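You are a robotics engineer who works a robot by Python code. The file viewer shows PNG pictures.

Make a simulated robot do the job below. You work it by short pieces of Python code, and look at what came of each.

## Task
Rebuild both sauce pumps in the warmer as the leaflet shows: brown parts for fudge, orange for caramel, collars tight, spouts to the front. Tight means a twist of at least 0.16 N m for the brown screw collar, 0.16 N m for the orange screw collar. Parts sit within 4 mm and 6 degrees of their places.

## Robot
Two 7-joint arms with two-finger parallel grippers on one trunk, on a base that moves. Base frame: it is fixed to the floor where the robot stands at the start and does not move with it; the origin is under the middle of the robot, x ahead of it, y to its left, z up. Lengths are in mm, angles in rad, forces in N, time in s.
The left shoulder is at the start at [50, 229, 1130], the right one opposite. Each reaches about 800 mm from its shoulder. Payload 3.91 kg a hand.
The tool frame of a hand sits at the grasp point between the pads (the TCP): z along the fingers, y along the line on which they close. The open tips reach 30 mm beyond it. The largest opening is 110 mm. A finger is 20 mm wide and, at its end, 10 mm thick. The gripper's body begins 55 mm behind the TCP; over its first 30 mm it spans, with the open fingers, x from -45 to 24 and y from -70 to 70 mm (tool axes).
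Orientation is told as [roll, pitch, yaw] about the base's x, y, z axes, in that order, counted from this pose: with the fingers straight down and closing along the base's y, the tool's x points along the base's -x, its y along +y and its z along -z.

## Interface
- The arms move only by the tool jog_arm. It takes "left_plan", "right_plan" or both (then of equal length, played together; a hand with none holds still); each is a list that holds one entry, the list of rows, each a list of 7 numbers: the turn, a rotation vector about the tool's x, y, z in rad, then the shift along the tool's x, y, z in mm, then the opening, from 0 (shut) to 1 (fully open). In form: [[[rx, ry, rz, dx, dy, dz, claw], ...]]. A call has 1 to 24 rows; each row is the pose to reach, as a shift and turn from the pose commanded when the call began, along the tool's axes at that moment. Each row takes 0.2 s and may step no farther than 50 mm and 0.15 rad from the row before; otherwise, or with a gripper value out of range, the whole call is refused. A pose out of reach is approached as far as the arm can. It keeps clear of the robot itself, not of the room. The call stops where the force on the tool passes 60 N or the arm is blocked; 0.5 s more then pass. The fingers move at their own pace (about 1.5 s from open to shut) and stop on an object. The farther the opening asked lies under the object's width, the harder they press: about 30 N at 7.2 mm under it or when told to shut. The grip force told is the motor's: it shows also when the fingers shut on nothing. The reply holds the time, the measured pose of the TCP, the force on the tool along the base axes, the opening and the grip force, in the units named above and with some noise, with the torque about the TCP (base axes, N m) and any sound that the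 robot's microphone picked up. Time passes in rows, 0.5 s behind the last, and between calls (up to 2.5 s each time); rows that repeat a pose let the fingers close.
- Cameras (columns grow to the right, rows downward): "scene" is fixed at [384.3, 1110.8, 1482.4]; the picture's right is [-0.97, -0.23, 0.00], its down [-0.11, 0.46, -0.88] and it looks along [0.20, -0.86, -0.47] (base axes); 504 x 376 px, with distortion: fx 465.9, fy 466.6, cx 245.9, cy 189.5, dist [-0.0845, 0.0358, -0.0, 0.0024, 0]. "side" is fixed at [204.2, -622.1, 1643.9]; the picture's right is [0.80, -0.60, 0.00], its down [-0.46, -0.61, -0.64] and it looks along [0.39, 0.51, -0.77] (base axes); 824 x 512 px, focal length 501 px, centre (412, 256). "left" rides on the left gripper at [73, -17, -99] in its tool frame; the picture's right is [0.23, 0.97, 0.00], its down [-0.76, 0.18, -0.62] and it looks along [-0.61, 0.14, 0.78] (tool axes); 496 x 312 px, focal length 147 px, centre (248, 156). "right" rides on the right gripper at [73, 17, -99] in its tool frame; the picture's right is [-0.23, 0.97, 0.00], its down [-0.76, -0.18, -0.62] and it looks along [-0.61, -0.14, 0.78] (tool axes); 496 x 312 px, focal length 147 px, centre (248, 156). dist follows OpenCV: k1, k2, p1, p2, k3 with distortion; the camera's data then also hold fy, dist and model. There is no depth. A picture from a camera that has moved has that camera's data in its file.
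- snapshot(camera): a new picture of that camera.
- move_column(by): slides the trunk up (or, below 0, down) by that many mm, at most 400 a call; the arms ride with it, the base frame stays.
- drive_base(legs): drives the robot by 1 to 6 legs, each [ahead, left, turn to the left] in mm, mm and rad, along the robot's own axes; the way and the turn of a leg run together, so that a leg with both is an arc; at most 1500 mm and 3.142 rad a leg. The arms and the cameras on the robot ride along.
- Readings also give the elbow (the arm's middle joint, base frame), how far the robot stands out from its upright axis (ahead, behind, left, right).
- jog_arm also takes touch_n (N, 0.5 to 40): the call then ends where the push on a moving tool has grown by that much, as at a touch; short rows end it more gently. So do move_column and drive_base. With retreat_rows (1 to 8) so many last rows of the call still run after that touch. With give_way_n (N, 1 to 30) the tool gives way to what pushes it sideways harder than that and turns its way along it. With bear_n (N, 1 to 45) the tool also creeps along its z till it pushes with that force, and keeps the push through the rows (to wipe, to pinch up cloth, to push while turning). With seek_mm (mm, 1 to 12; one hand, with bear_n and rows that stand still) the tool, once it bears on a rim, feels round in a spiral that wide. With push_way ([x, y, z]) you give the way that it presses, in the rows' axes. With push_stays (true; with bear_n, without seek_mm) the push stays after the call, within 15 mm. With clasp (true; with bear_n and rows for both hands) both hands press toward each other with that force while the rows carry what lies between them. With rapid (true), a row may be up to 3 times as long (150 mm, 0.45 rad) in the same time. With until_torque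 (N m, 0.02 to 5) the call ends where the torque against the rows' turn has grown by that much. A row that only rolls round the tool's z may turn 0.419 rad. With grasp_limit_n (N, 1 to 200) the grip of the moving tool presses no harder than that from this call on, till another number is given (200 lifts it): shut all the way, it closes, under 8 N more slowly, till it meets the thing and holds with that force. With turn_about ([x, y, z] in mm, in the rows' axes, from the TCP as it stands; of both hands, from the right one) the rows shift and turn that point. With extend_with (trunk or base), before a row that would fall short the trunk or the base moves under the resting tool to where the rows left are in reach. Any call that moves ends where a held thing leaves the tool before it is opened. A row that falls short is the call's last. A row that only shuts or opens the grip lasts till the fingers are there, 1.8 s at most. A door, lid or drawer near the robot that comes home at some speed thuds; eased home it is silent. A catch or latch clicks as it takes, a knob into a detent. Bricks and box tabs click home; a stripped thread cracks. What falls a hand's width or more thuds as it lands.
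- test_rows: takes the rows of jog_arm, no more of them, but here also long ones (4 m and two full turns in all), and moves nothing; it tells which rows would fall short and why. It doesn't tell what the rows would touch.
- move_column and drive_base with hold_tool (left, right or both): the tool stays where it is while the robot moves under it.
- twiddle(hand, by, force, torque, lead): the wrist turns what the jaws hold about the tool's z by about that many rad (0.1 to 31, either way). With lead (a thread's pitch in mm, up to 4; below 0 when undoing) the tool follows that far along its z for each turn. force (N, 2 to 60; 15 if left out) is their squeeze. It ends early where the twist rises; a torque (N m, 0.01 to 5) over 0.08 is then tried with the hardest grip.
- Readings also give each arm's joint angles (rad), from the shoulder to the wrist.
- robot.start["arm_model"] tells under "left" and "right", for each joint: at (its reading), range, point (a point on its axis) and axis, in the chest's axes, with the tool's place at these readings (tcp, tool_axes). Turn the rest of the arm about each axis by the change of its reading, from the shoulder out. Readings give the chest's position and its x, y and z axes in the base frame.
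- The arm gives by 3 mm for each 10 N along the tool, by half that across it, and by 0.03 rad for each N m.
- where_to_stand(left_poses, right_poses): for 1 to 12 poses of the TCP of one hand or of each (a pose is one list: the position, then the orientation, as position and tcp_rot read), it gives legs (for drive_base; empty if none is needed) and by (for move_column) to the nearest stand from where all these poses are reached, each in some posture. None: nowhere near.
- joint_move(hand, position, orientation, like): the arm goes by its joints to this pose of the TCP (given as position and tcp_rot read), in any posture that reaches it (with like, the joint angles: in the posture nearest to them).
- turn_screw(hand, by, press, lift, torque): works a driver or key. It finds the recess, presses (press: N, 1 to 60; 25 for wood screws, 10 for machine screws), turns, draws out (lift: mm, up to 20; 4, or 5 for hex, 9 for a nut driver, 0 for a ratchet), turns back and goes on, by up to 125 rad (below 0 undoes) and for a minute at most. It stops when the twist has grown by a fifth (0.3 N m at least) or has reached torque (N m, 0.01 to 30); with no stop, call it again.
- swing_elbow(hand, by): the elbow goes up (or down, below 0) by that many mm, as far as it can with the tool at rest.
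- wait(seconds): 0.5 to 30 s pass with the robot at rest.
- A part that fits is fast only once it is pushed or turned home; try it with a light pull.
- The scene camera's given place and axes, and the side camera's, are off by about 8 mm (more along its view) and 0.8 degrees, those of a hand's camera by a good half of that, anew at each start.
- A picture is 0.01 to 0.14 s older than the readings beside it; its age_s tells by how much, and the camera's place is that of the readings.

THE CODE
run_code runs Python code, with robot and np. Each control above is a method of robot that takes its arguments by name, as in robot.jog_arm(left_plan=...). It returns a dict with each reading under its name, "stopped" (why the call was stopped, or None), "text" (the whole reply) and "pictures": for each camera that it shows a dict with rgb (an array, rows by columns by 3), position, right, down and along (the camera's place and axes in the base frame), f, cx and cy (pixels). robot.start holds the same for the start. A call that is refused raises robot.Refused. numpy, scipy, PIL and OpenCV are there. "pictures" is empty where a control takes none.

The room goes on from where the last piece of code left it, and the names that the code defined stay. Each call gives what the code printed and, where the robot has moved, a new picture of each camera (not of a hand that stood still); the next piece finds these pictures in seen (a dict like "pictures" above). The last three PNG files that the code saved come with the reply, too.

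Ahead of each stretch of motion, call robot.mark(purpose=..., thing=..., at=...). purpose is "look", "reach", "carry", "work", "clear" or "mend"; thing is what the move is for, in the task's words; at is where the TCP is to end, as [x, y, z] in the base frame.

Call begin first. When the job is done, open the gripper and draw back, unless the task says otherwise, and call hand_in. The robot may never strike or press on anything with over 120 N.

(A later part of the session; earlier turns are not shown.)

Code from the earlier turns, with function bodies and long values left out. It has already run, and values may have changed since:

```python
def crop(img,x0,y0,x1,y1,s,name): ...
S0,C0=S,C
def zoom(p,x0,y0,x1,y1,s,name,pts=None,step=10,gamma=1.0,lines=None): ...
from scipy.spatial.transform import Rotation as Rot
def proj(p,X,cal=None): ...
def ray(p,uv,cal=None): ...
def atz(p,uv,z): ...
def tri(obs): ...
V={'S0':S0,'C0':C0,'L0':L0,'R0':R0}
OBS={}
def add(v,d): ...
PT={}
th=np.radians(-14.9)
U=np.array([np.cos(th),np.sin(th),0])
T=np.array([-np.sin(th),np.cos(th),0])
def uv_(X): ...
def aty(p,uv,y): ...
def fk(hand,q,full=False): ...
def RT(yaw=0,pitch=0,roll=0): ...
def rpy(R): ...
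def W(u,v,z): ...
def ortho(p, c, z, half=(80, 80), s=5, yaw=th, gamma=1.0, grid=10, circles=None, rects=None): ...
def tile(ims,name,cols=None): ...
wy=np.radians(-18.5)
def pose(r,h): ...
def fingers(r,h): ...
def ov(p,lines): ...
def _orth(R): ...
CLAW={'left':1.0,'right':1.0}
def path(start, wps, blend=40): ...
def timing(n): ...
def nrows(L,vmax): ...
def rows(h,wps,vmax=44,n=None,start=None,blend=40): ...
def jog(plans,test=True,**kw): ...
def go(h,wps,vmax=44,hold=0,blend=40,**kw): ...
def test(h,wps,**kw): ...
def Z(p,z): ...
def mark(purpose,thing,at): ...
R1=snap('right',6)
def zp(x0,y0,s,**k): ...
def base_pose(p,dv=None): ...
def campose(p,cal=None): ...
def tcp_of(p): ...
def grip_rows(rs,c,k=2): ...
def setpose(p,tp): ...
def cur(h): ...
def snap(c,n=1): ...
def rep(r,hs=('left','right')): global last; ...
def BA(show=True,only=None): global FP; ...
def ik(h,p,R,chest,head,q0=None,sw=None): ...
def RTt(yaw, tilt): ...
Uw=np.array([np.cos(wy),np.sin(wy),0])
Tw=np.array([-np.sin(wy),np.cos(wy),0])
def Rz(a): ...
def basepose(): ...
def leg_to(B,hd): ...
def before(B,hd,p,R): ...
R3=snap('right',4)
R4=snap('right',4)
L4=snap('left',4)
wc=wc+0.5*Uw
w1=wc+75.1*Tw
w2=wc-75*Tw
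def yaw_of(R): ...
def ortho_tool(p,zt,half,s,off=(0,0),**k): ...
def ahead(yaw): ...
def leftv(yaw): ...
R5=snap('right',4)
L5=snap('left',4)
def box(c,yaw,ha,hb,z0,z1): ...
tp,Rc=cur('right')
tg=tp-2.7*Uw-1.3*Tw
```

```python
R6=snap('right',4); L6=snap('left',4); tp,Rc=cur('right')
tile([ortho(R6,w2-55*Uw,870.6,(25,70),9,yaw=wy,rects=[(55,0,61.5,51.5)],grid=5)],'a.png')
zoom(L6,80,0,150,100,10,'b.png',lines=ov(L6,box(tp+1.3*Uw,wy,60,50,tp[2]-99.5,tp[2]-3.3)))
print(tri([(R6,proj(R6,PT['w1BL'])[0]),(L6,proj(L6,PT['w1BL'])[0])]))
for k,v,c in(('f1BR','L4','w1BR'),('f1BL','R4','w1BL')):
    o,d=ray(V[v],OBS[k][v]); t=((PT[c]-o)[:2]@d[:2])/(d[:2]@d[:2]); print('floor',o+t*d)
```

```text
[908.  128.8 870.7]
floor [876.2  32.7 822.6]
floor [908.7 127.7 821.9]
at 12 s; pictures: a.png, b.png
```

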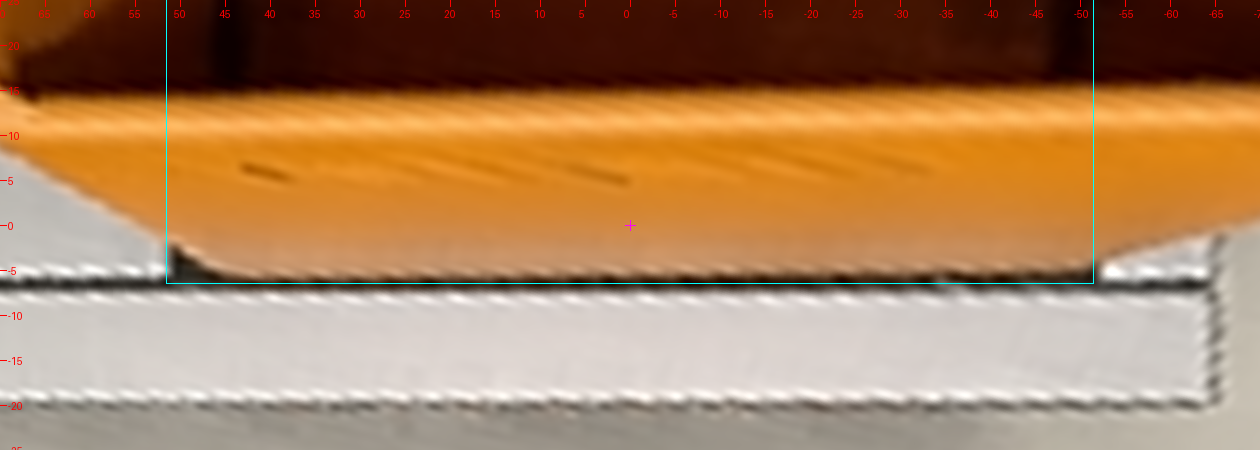

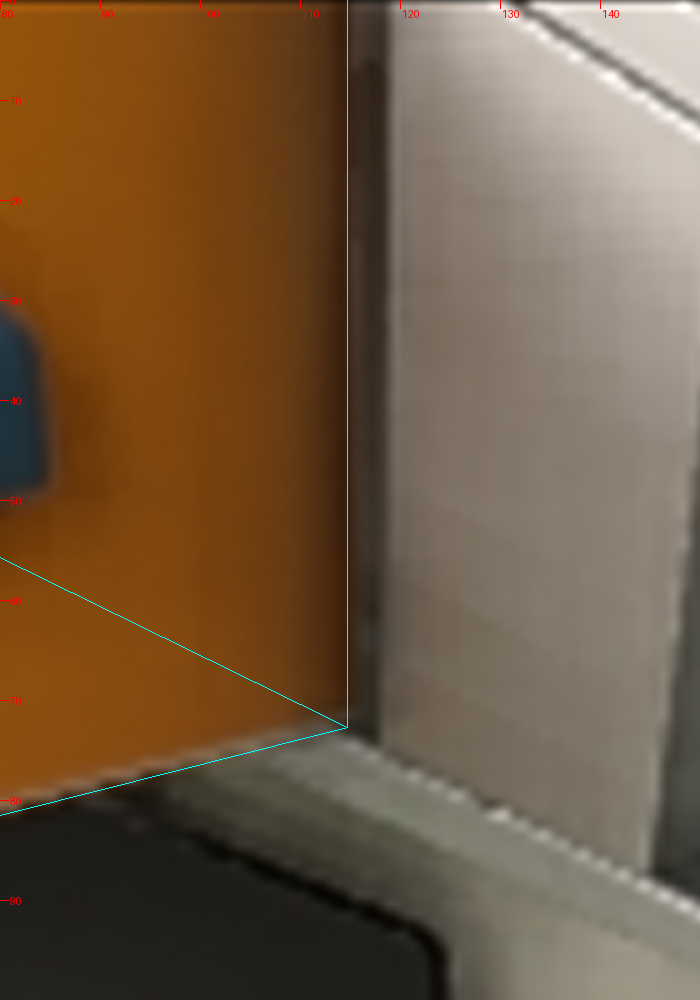

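```python
tp,Rc=cur('right'); tg=tp+1.3*Uw+0.8*Tw; Rg=RT(wy-0.005)
def rel(h,p,R,c=None):
    p0,R0_=cur(h); return [*map(float,Rot.from_matrix(R0_.T@R).as_rotvec()),*map(float,R0_.T@(np.array(p)-p0)),float(CLAW[h] if c is None else c)]
def descend(h,xy,R,z0,z1,step=5,settle=1):
    n=int(np.ceil(abs(z0-z1)/step)); return [rel(h,Z(xy,z0),R)]*(1+settle)+[rel(h,Z(xy,z),R) for z in np.linspace(z0,z1,n+1)[1:]]
r=jog({'right':descend('right',tg,Rg,974,915)},touch_n=6)
```

```text
t 15.7 stopped: stopped in row 14 (right hand): the force on the tool changed by as much as was asked; the commanded pose now lies on the row's line, as far along as the tool got
right p [785.1 -44.9 919.7] rpy(deg) [0.2, 0.0, -19.1] F [0.3, -0.2, -0.2] Fm None M [0.07, -0.08, -0.07] w 99.8 g 29.9 
   q [1.566, 0.421, -1.618, 1.454, -1.569, 1.52, -1.815] elbow [606.4, -285.0, 1123.9]
right joints allow a turn about the tool's z of: [4.712, -1.047] | robot x, y, heading: [278.5, 64.6, -0.042] | chest position: [276.8, 65.1, 1126.6] | stopped in row 14 (right hand): the force on the tool changed by as much as was asked; the commanded pose now lies on the row's line, as far along as the tool got
at 16 s; pictures: scene, right, side
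```

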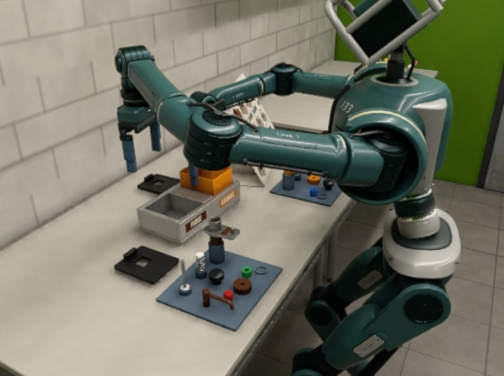

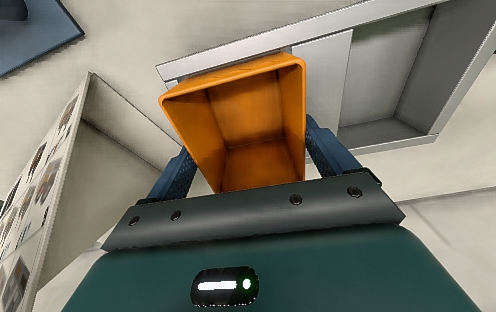

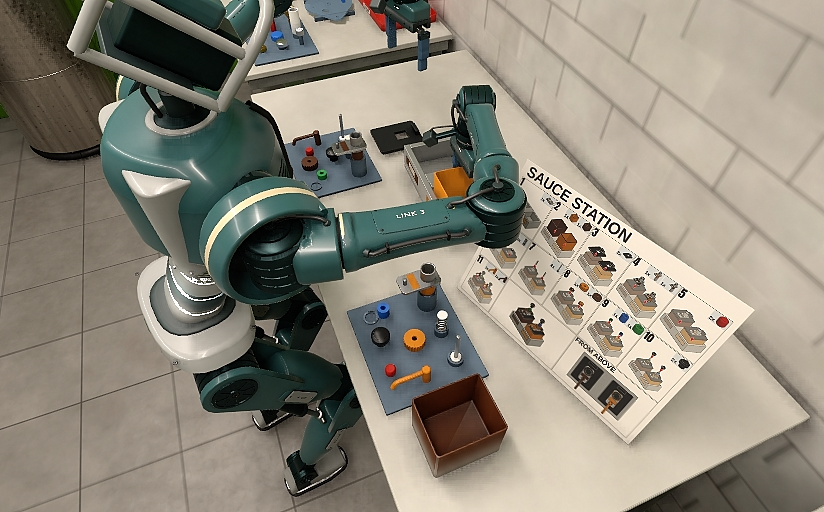

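```python
l1=W(733.5,491,0); y1=np.radians(-16.6); l2=W(966,130,0); y2=th
zl=815
tile([ortho(p,l1,zl,(75,62),4,yaw=y1,gamma=.5,rects=[(0,0,60,50),(11,0,16.5,16.5)]) for p in (L4,R4,R1,R3)]+[ortho(p,l2,zl,(75,62),4,yaw=y2,gamma=.5,rects=[(0,0,60,50),(11,0,16.5,16.5)]) for p in (L4,C0)],'a.png',3)
tile([ortho(p,l1+52*ahead(y1),z,(22,35),6,yaw=y1,gamma=.45,rects=[(0,0,4,20)],grid=5) for z in (826,830,834) for p in (L4,R4,R1,C0)],'b.png',4)
```

```text
at 16 s; pictures: a.png, b.png
```

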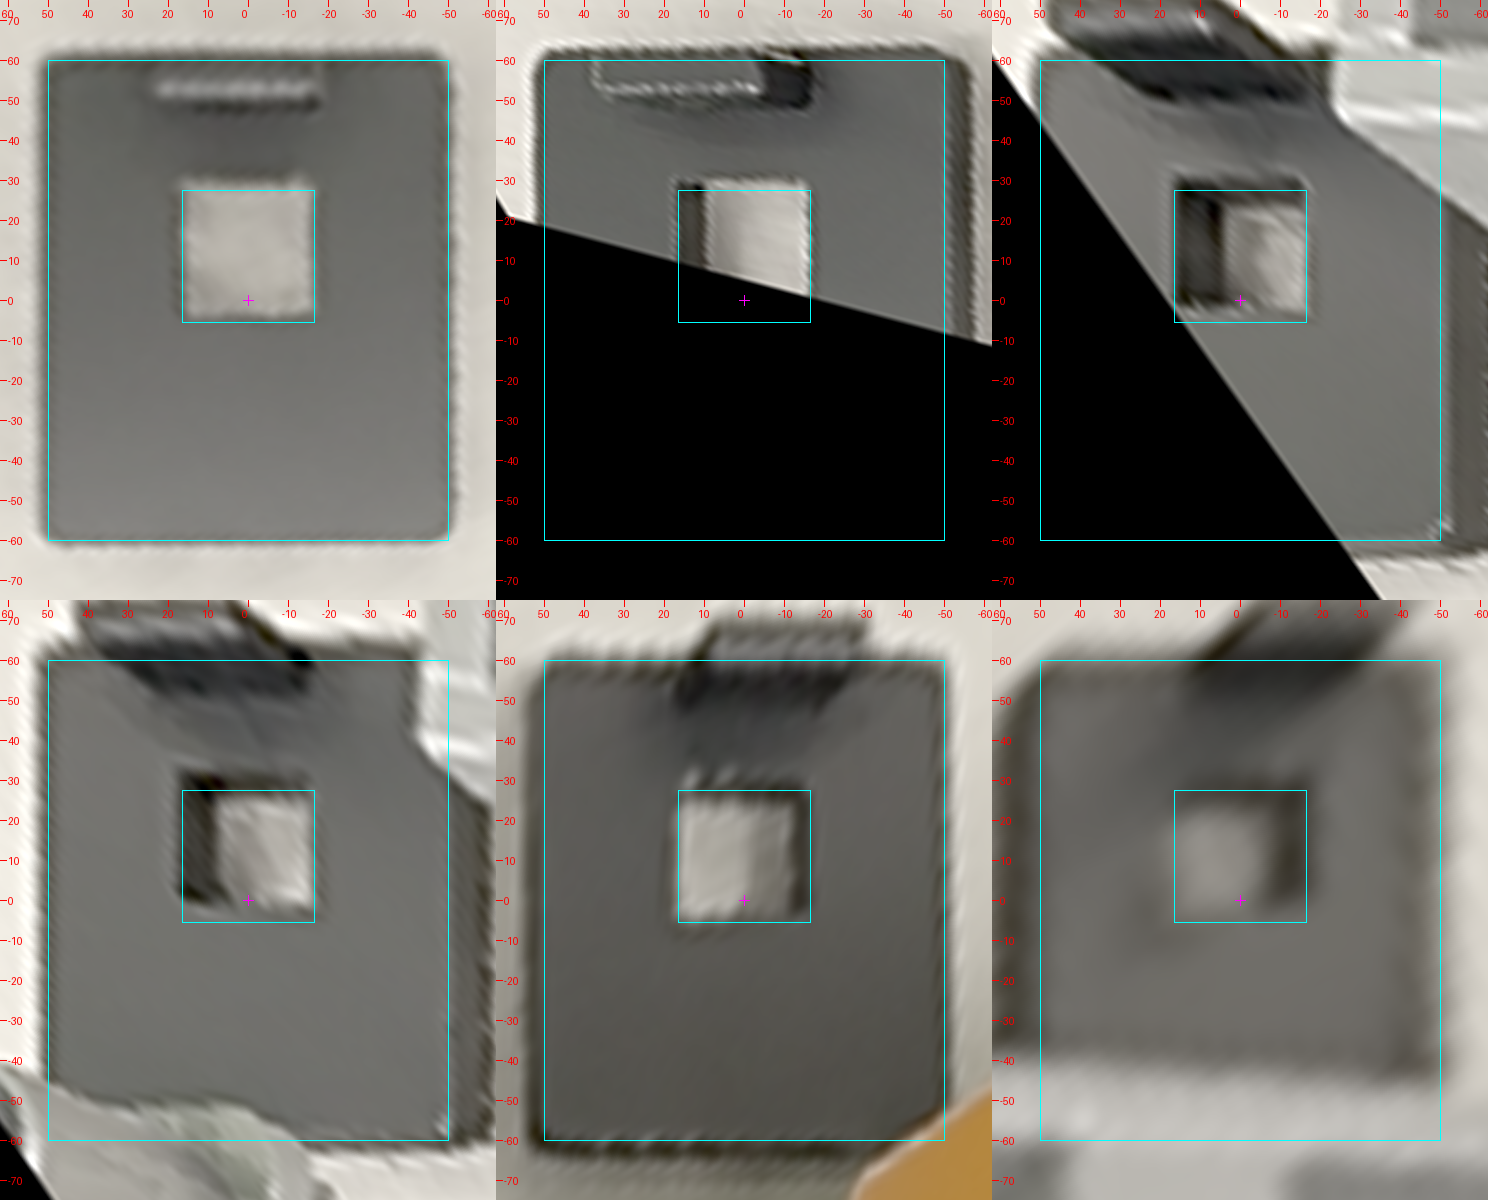

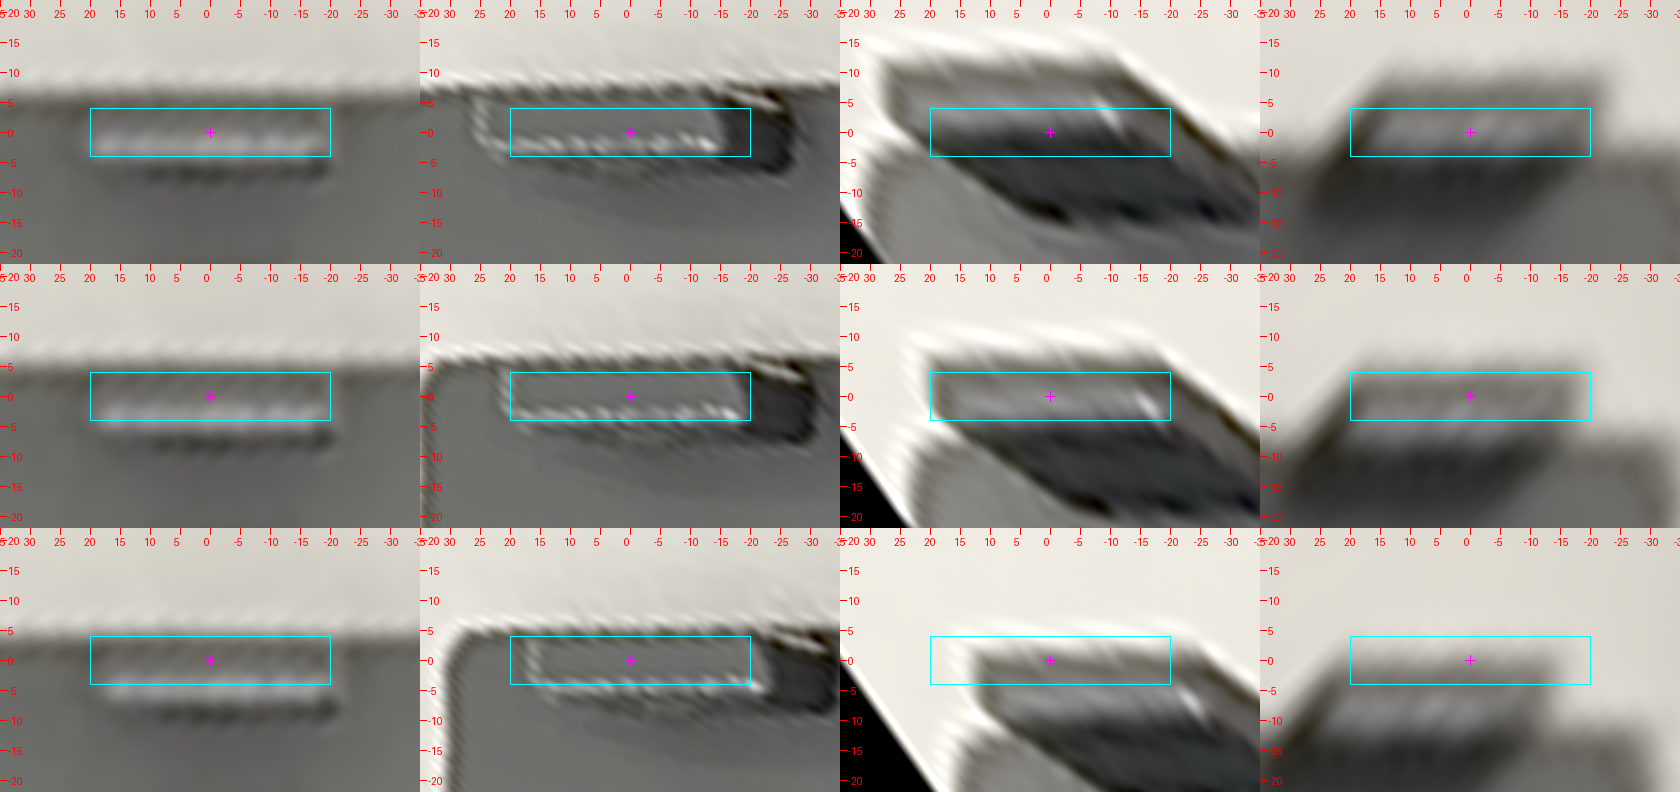

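```python
bj=np.mean([PT[k] for k in('bjFL','bjBL','bjBR','bjFR')],0); print(bj)
l1=l1+0.5*ahead(y1)+0.3*leftv(y1); TAU=np.radians(15)
def tab_tcp(lc,yaw,zlid,tau,h=7.5,L=19.): 
    R=RTt(yaw,tau); return Z(lc+52*ahead(yaw),zlid+h)-L*R[:,2],R
tl,Rl=tab_tcp(l1,y1,816,TAU); print(tl)
tp,Rc=cur('right')
mark('clear','orange jar',Z(tp,990))
r=jog({'right':[rel('right',tp,Rc,1.0)]})
tp,Rc=cur('right')
rr=rows('right',[(Z(tp,1000),Rc,1),(W(655,70,1005),RT(-0.29),1,60),(W(600,-130,1005),RT(th),1,80),(Z(bj,1000),RT(th),1,50),(Z(bj,950),RT(th),1)],blend=35)
ll=rows('left',[(tl+[0,0,150],Rl,.6,60),(tl+[0,0,40],Rl,.55)],n=len(rr)-2)
print(len(rr))
mark('reach','brown jar',Z(bj,904))
r=jog({'right':rr,'left':ll})
R7=snap('right',4); L7=snap('left',4)
tile([ortho(R7,bj,901,(70,60),5,rects=[(0,0,60,50)],gamma=.6),ortho(L7,l1,816,(70,60),5,yaw=y1,gamma=.5,rects=[(0,0,61.5,51.5),(12,0,17,17)]),ortho(L7,l1,830,(70,60),5,yaw=y1,gamma=.5,rects=[(52,0,5,20)])],'a.png')
```

```text
[ 442.  -425.9  900.8]
[880.8 272.6 841.9]
t 16.3 stopped: None
right p [785.1 -45.  919.7] rpy(deg) [0.3, 0.0, -19.1] F [-1.2, -0.1, -0.4] Fm [0.13, -0.17, 0.7] M [0.01, -0.01, -0.04] w 109.9 g 0.1 
   q [1.566, 0.421, -1.618, 1.454, -1.569, 1.518, -1.813] elbow [606.4, -285.0, 1123.9]
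right joints allow a turn about the tool's z of: [4.712, -1.047] | robot x, y, heading: [278.5, 64.6, -0.042] | chest position: [276.9, 65.1, 1126.6]
18
t 20.2 stopped: None
right p [ 440.8 -426.1  952.7] rpy(deg) [0.0, -0.1, -14.7] F [0.1, -0.7, 0.0] Fm None M [-0.02, -0.03, -0.03] w 109.9 g 0.1 
   q [1.609, 2.199, -1.548, 2.288, -1.552, 1.627, -2.834] elbow [141.9, -418.6, 1124.4]
left p [880.6 272.8 882.9] rpy(deg) [-0.2, -15.0, -16.7] F [0.0, -0.2, 0.3] Fm None M [0.05, -0.02, -0.03] w 60.5 g 0.1 
   q [1.431, 0.691, -1.557, 1.349, -1.766, 1.232, -2.71] elbow [591.0, 466.5, 1098.2]
left joints allow a turn about the tool's z of: [0.175, -5.76] | right joints allow a turn about the tool's z of: [5.76, -0.175] | robot x, y, heading: [278.5, 64.6, -0.042] | chest position: [276.4, 65.6, 1130.7]
at 20 s; pictures: scene, right, left, side, a.png
```

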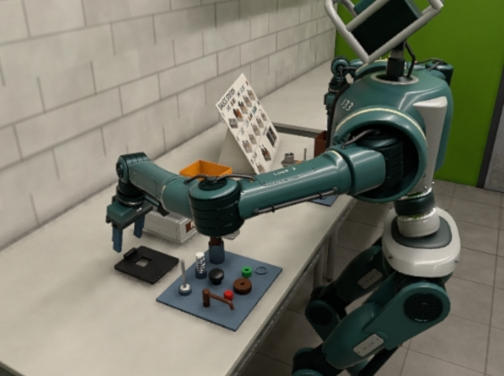

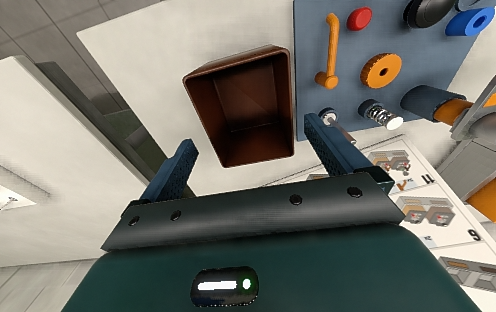

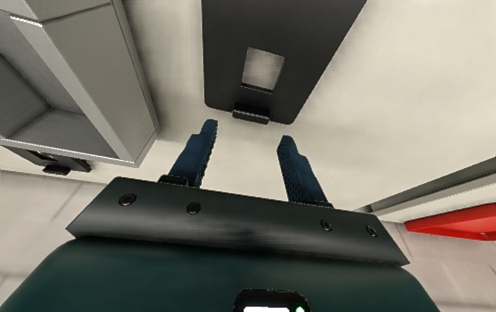

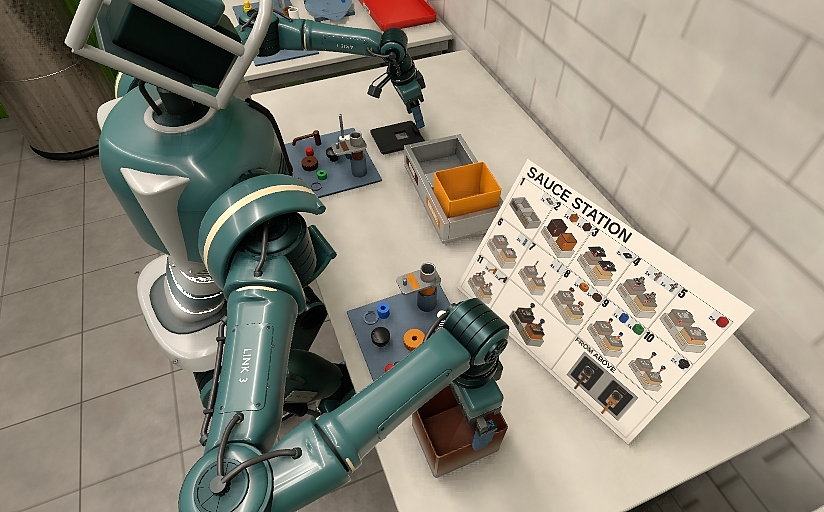

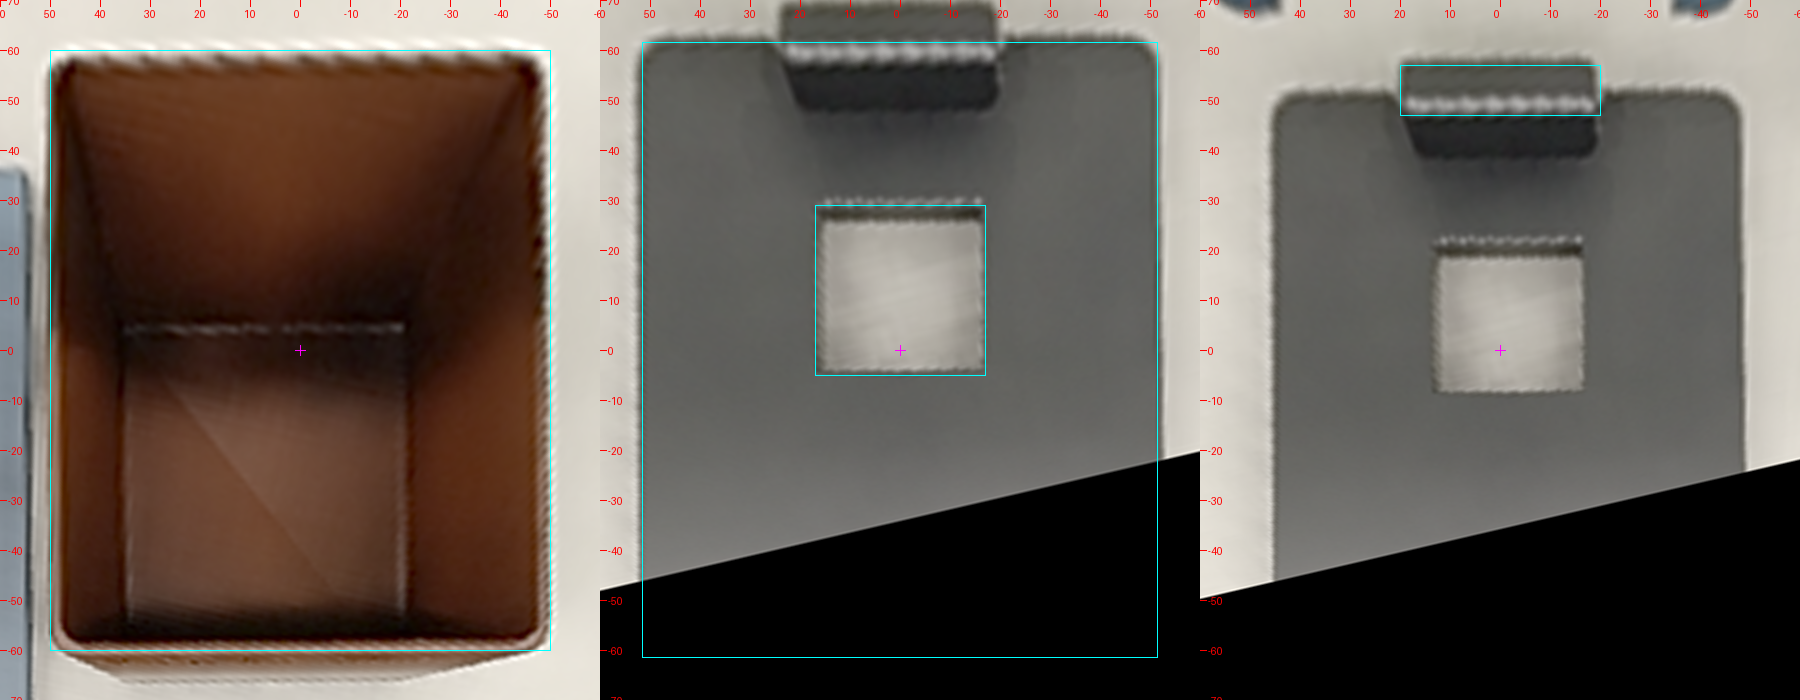

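```python
bjc=bj-0.3*U+0.3*T
rs=rows('right',[(Z(bjc-0.5*U,904),RT(th),1)],vmax=20)
rs=rs+[rs[-1]]; r=jog({'right':grip_rows(rs,0.8,2)})
R8=snap('right',4); tp,Rc=cur('right'); zj=tp[2]-900.9
tile([ortho_tool(R8,zj,(70,60),7,rects=[(0,0,60,50)],gamma=.6,grid=5),ortho_tool(R5,3.3,(70,60),7,rects=[(0,0,60,50)],grid=5)],'a.png')
```

```text
t 22.1 stopped: None
right p [ 444.2 -424.2  902.4] rpy(deg) [0.0, 0.0, -14.8] F [0.2, -0.5, 0.5] Fm [-0.02, 0.01, -0.05] M [0.01, -0.01, 0.05] w 99.7 g 30.1 
   q [1.559, 2.189, -1.696, 2.288, -1.656, 1.466, -2.819] elbow [146.2, -425.2, 1128.4]
right joints allow a turn about the tool's z of: [5.76, -0.175] | robot x, y, heading: [278.5, 64.5, -0.042] | chest position: [277.2, 65.7, 1127.1]
at 22 s; pictures: scene, right, side, a.png
```

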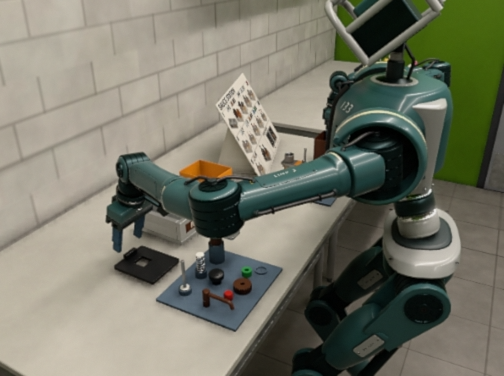

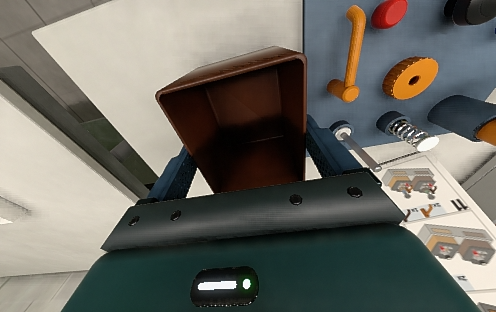

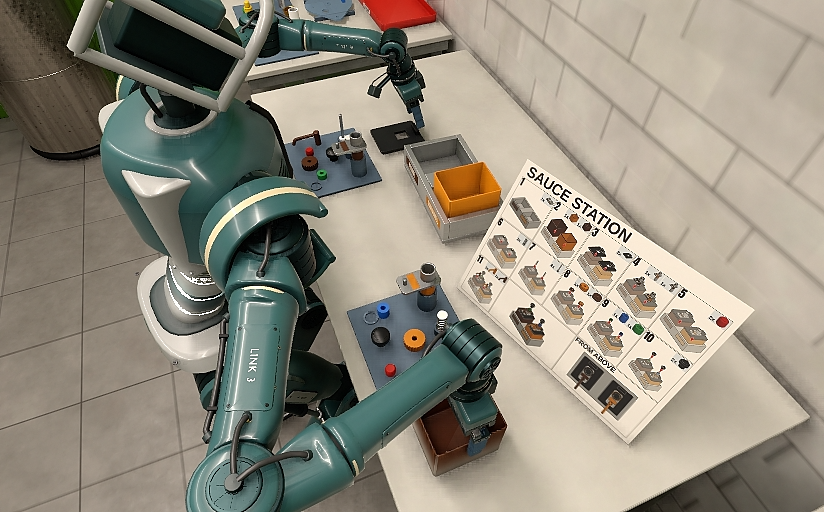

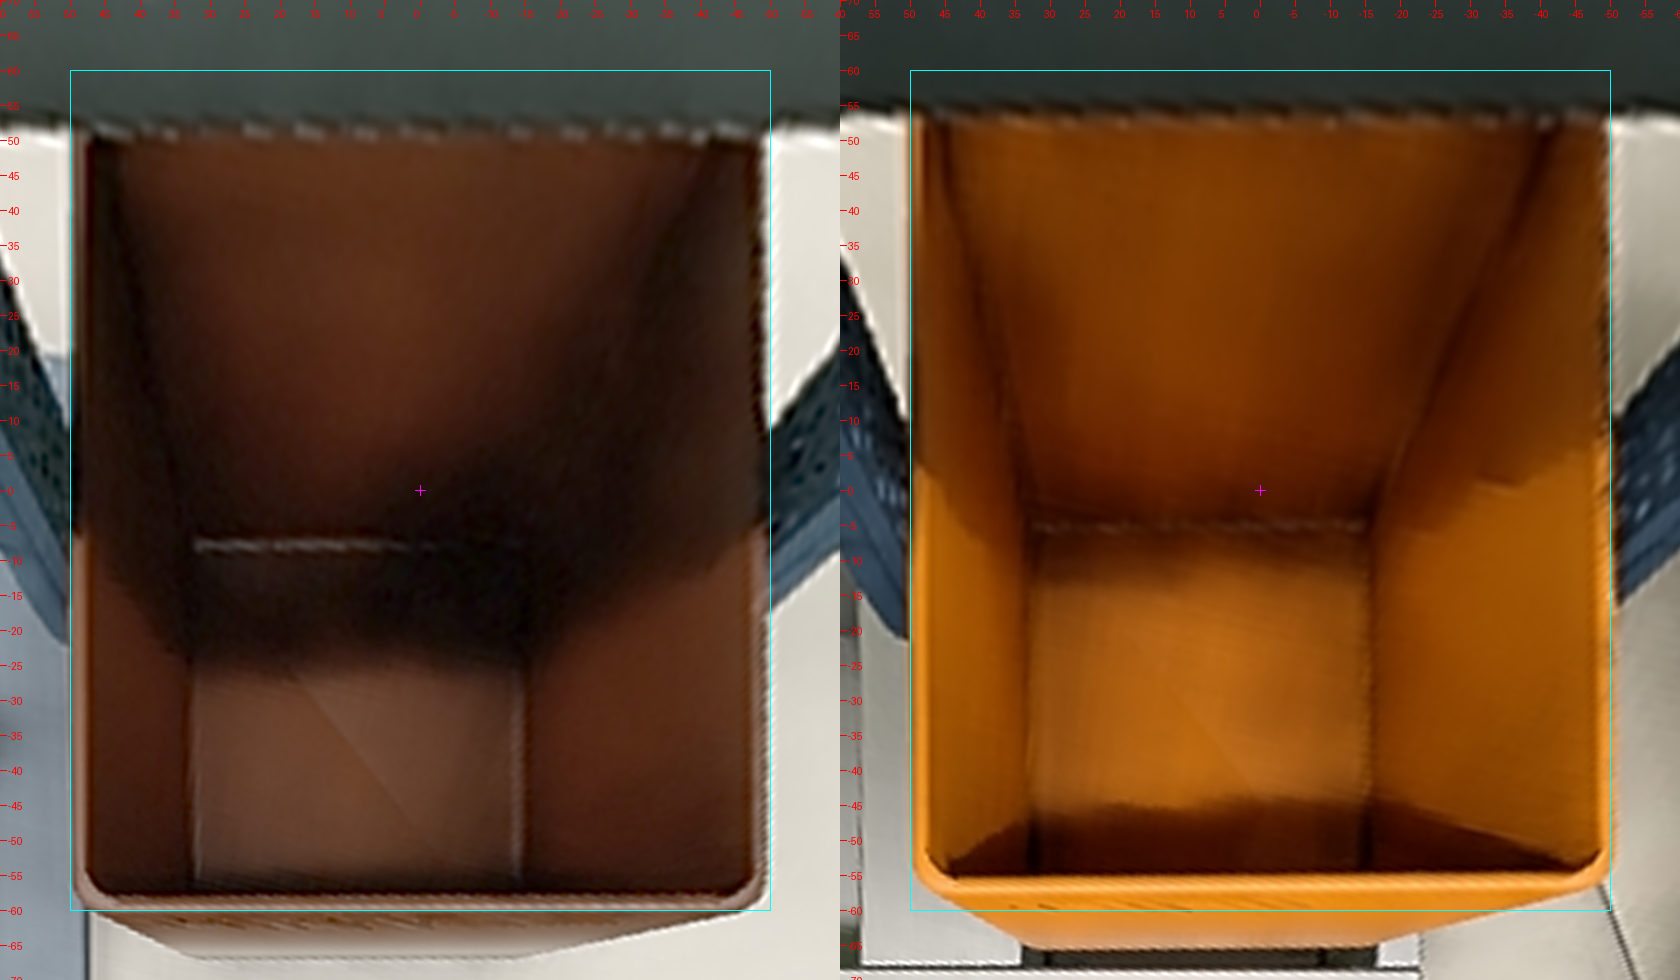

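```python
tp,Rc=cur('right')
mark('carry','brown jar',Z(w1,918))
rr=rows('right',[(Z(tp,1045),Rc,.8,35),(W(610,-130,1045),RT(th),.8,80),(W(675,150,1045),RT(wy),.8,90),(Z(w1,1040),RT(wy),.8,30),(Z(w1,982),RT(wy),.8)],vmax=46)
print(len(rr))
r=jog({'right':rr+[rr[-1]]*(len(rr)<24)})
R9=snap('right',4); tp,Rc=cur('right'); print('off',(tp-w1)@Uw,(tp-w1)@Tw)
tile([ortho(R9,w1-55*Uw,870.6,(25,70),9,yaw=wy,rects=[(55,0,61.5,51.5)],grid=5,gamma=.6),ortho(R9,w1-55*Uw,tp[2]-97.7,(25,70),9,yaw=wy,rects=[(55,0,60,50)],grid=5,gamma=.6)],'a.png',1)
```

```text
21
t 26.7 stopped: None
right p [834.5  99.4 978.5] rpy(deg) [-0.1, -0.2, -18.6] F [-0.3, -0.1, -0.7] Fm None M [-0.02, -0.01, -0.02] w 99.7 g 30.0 
   q [1.634, -0.138, -1.534, 0.761, -1.552, 1.639, -1.955] elbow [624.5, -114.9, 1150.8]
right joints allow a turn about the tool's z of: [4.887, -1.047] | robot x, y, heading: [278.5, 64.6, -0.042] | chest position: [277.0, 64.8, 1129.9]
off -0.10144049108612001 0.8362923706291688
at 27 s; pictures: scene, right, side, a.png
```

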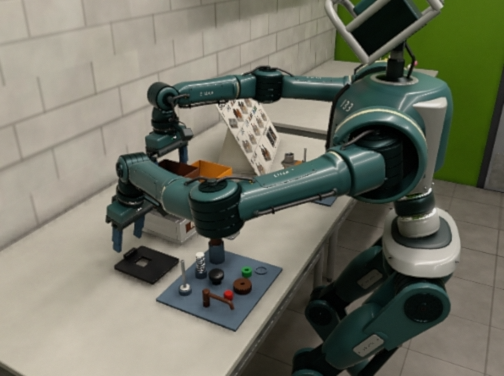

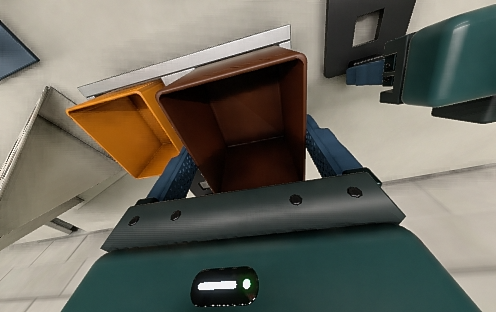

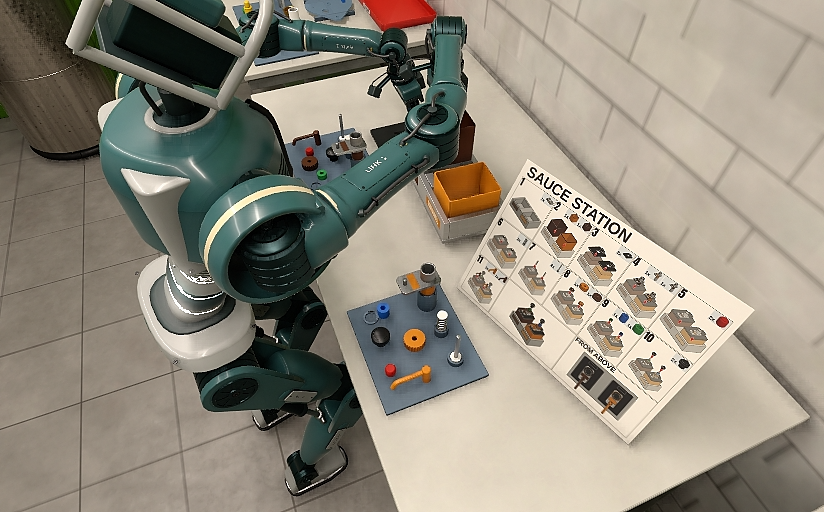

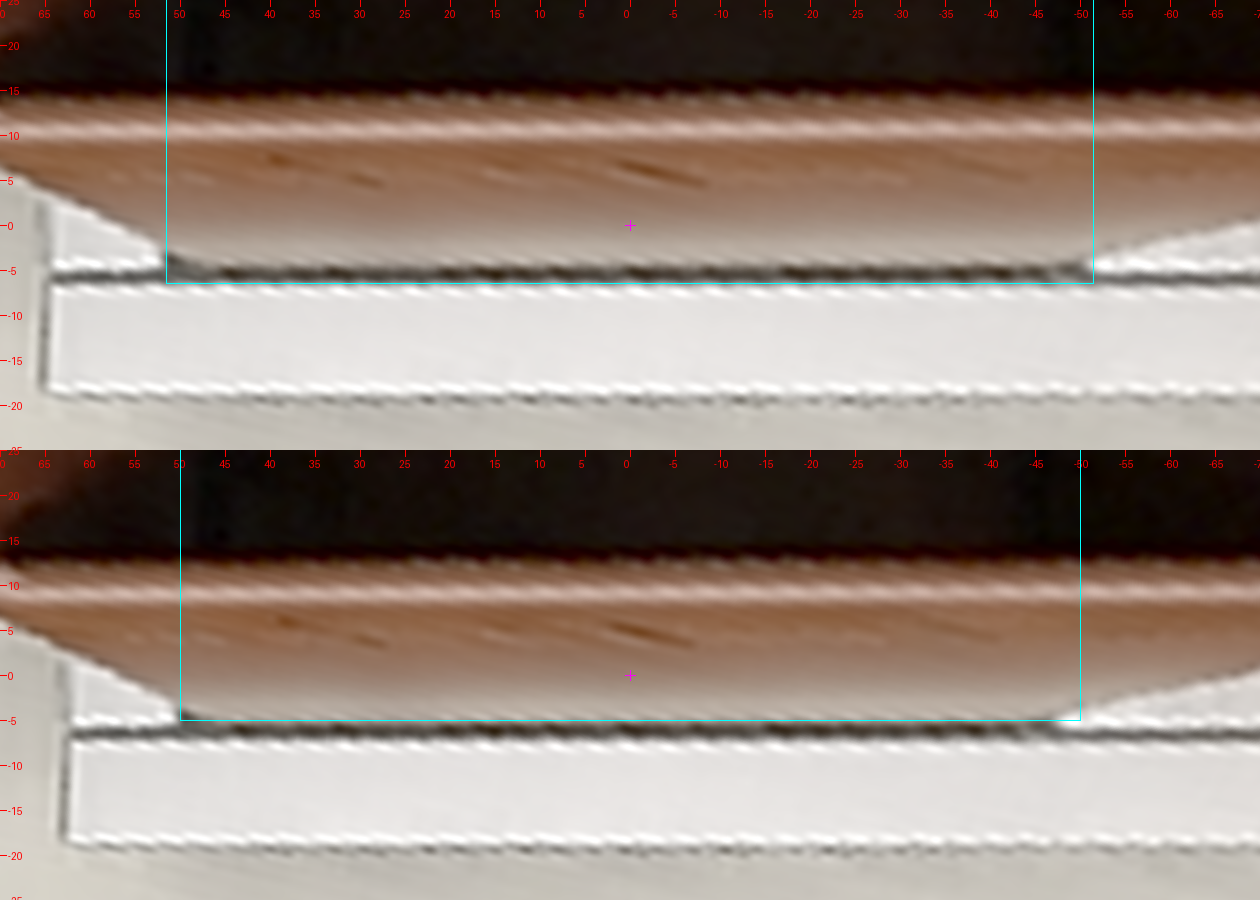

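```python
tp,Rc=cur('right'); tg=tp+0.5*Uw-0.5*Tw
r=jog({'right':descend('right',tg,RT(wy-0.001),976,912,settle=0)},touch_n=7)
```

```text
t 30.2 stopped: stopped in row 14 (right hand): the force on the tool changed by as much as was asked; the commanded pose now lies on the row's line, as far along as the tool got
right p [833.9  96.5 919.4] rpy(deg) [-0.0, -0.1, -18.6] F [0.4, -0.5, -0.2] Fm None M [0.11, 0.04, -0.07] w 99.7 g 29.7 
   q [1.534, -0.126, -1.581, 0.78, -1.593, 1.543, -1.948] elbow [626.1, -116.7, 1117.1]
right joints allow a turn about the tool's z of: [4.887, -1.047] | robot x, y, heading: [278.5, 64.5, -0.042] | chest position: [276.9, 64.8, 1129.8] | stopped in row 14 (right hand): the force on the tool changed by as much as was asked; the commanded pose now lies on the row's line, as far along as the tool got
at 30 s; pictures: scene, right, side
```

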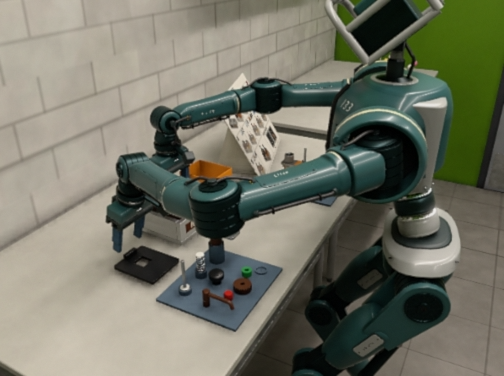

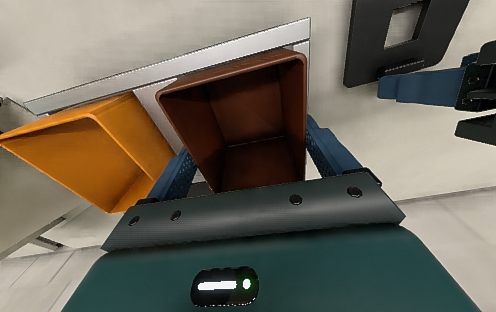

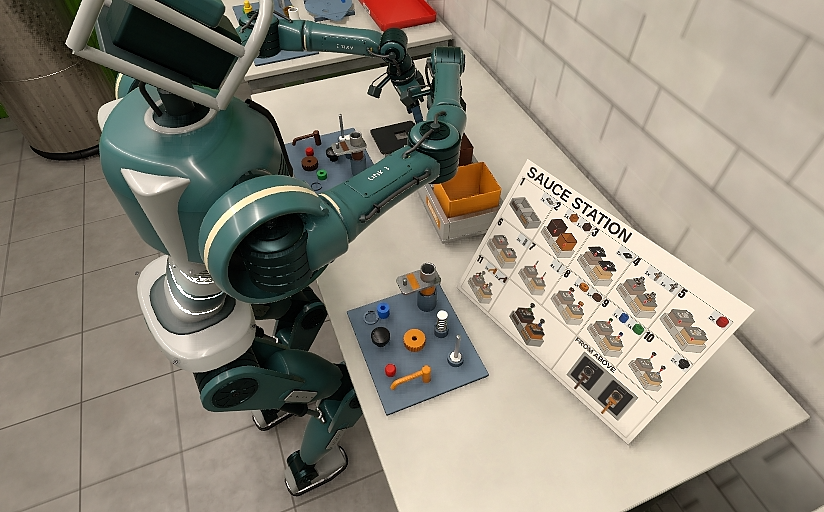

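```python
tp,Rc=cur('right')
mark('clear','brown jar',W(640,80,1030))
r=jog({'right':[rel('right',tp,Rc,1.0)]})
tp,Rc=cur('right')
r=go('right',[(Z(tp,1005),Rc,1,40),(W(640,80,1030),RT(-0.15),1)])
R10=snap('right',4)
mark('reach','lid for fudge',Z(tl,845))
tl=l1+48.5*ahead(y1)
r=go('left',[(Z(tl,855),Rl,.52)],vmax=15)
r=jog({'left':descend('left',tl,Rl,852,840,step=2,settle=0)},touch_n=3)
L8=snap('left',4); zoom(L8,160,0,360,190,6,'a.png',gamma=.6)
```

```text
t 30.7 stopped: None
right p [833.9  96.4 919.3] rpy(deg) [-0.0, -0.1, -18.6] F [0.1, 1.1, 0.9] Fm [0.02, -0.01, 0.04] M [0.0, 0.0, 0.0] w 109.9 g 0.0 
   q [1.534, -0.126, -1.581, 0.78, -1.593, 1.541, -1.948] elbow [626.2, -117.8, 1118.4]
right joints allow a turn about the tool's z of: [4.887, -1.047] | robot x, y, heading: [278.5, 64.5, -0.042] | chest position: [276.9, 64.8, 1129.9]
t 33.2 stopped: None
right p [ 639.7  -87.5 1032.5] rpy(deg) [-0.0, 0.2, -8.8] F [-0.7, 0.2, 0.3] Fm None M [-0.01, -0.02, 0.03] w 109.9 g 0.1 
   q [1.686, 0.731, -1.379, 2.073, -1.358, 1.765, -1.655] elbow [551.4, -365.6, 1159.1]
right joints allow a turn about the tool's z of: [4.712, -1.396] | robot x, y, heading: [278.5, 64.6, -0.042] | chest position: [276.8, 64.6, 1129.9]
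t 34.2 stopped: None
left p [880.4 272.2 853.5] rpy(deg) [-0.2, -15.0, -16.7] F [0.1, 0.7, -0.5] Fm None M [0.01, -0.03, -0.03] w 56.8 g 0.1 
   q [1.375, 0.675, -1.553, 1.323, -1.798, 1.19, -2.714] elbow [595.4, 457.7, 1079.6]
left joints allow a turn about the tool's z of: [0.175, -6.109] | robot x, y, heading: [278.5, 64.5, -0.042] | chest position: [276.9, 64.7, 1129.9]
t 36.0 stopped: stopped in row 6 (left hand): the force on the tool changed by as much as was asked; the commanded pose now lies on the row's line, as far along as the tool got
left p [883.2 272.8 845.5] rpy(deg) [-0.2, -15.0, -16.7] F [-0.6, -0.4, -0.1] Fm None M [0.01, -0.03, 0.01] w 56.8 g 0.0 
   q [1.365, 0.665, -1.555, 1.3, -1.801, 1.178, -2.724] elbow [590.9, 459.8, 1074.8]
left joints allow a turn about the tool's z of: [0.175, -6.109] | robot x, y, heading: [278.5, 64.6, -0.042] | chest position: [276.8, 64.7, 1129.9] | stopped in row 6 (left hand): the force on the tool changed by as much as was asked; the commanded pose now lies on the row's line, as far along as the tool got
at 36 s; pictures: scene, right, left, side, a.png
```

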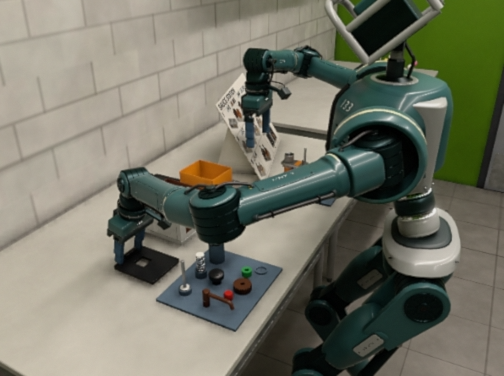

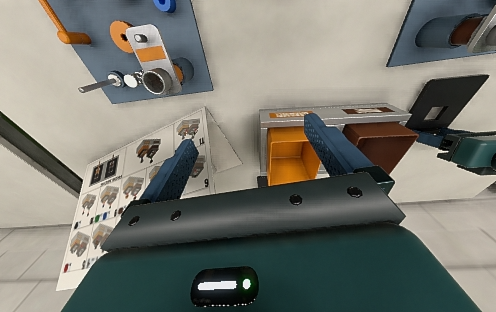

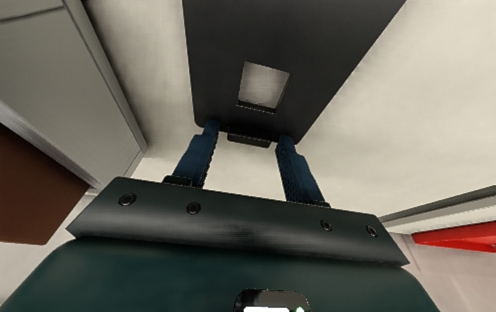

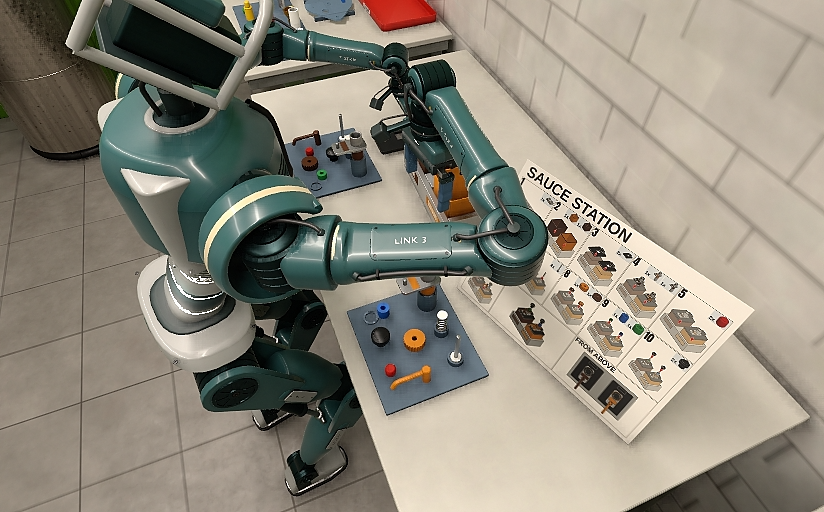

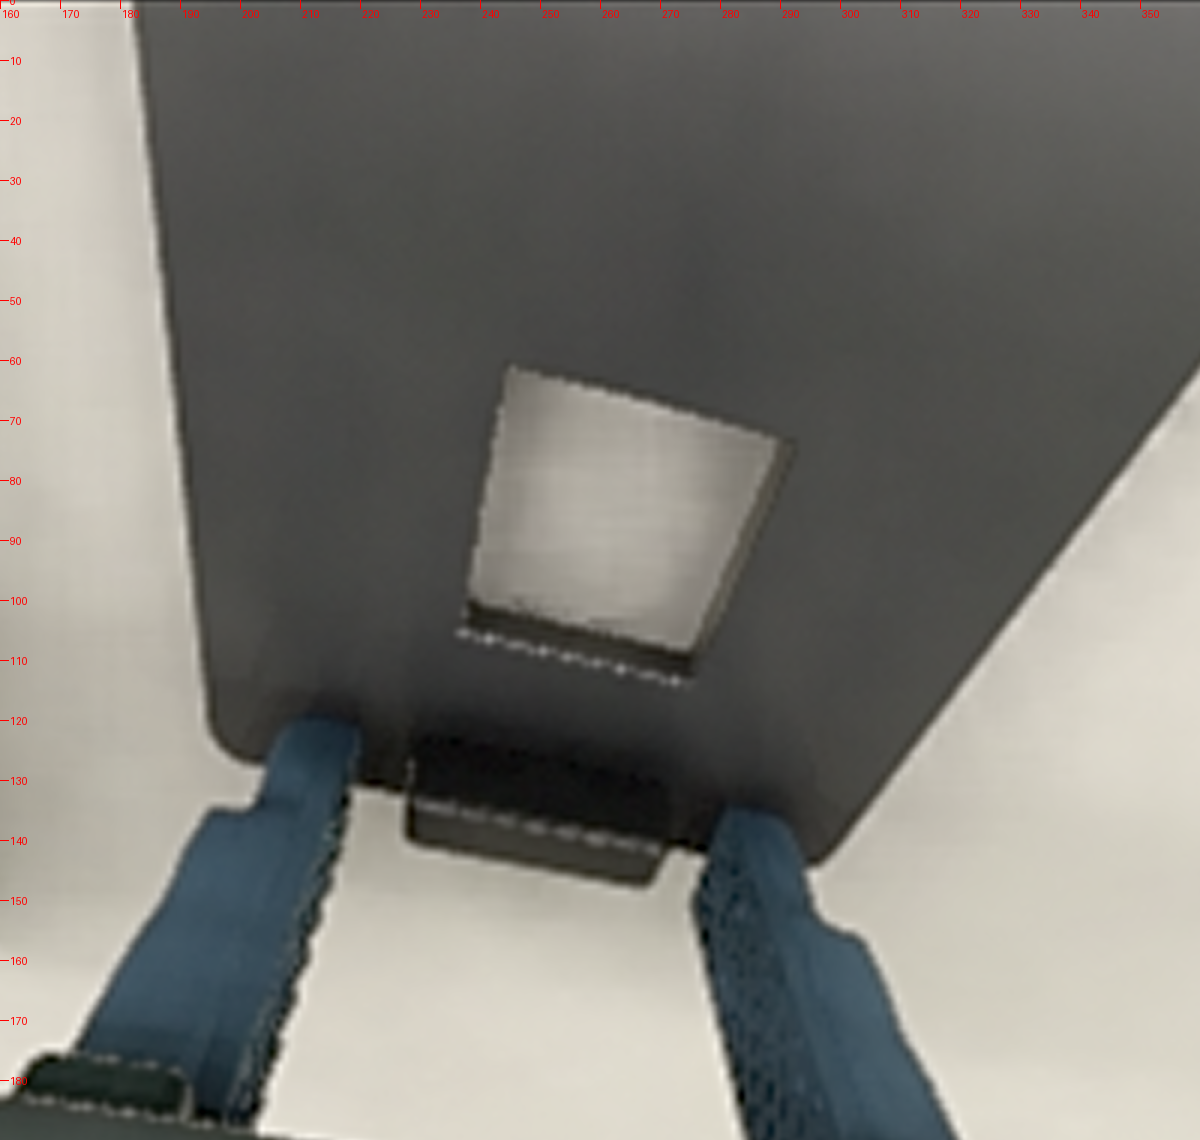

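```python
tp,Rc=cur('left'); print(tl,(tp-l1)@ahead(y1),(tp-l1)@leftv(y1))
r=jog({'left':[rel('left',tp,Rc,0.25)]})
L9=snap('left',4); tp9,Rc9=cur('left')
a=ortho(L9,l1,816,(70,60),6,yaw=y1,gamma=.5,rects=[(0,0,62,52),(12,0,17,17)])
tile([a,ortho(R10,w1,917,(70,60),6,yaw=wy,gamma=.5,rects=[(0,0,60,50)]),ortho(snap('right',3),w1,917,(70,60),6,yaw=wy,gamma=.5,rects=[(0,0,60,50)])],'a.png')
S9=snap('side',4)
tile([ortho(R10,w2,917,(70,60),6,yaw=wy,rects=[(0,0,60,50)]),ortho(R9,w2,917,(70,60),6,yaw=wy,rects=[(0,0,60,50)]),ortho(snap('scene',3),w2,917,(70,60),6,yaw=wy,rects=[(0,0,60,50)])],'b.png')
```

```text
[882.1 272.2   0. ] 49.34367958775013 0.9062830511148015
t 36.8 stopped: None
left p [883.3 273.  845.6] rpy(deg) [-0.2, -15.0, -16.7] F [0.6, -0.2, -1.1] Fm [-0.12, 0.02, 0.07] M [-0.02, 0.01, 0.0] w 39.4 g 30.6 
   q [1.365, 0.665, -1.555, 1.3, -1.801, 1.178, -2.724] elbow [590.9, 459.8, 1074.8]
left joints allow a turn about the tool's z of: [0.175, -6.109] | robot x, y, heading: [278.5, 64.6, -0.042] | chest position: [276.9, 64.8, 1129.9]
at 37 s; pictures: scene, left, side
```

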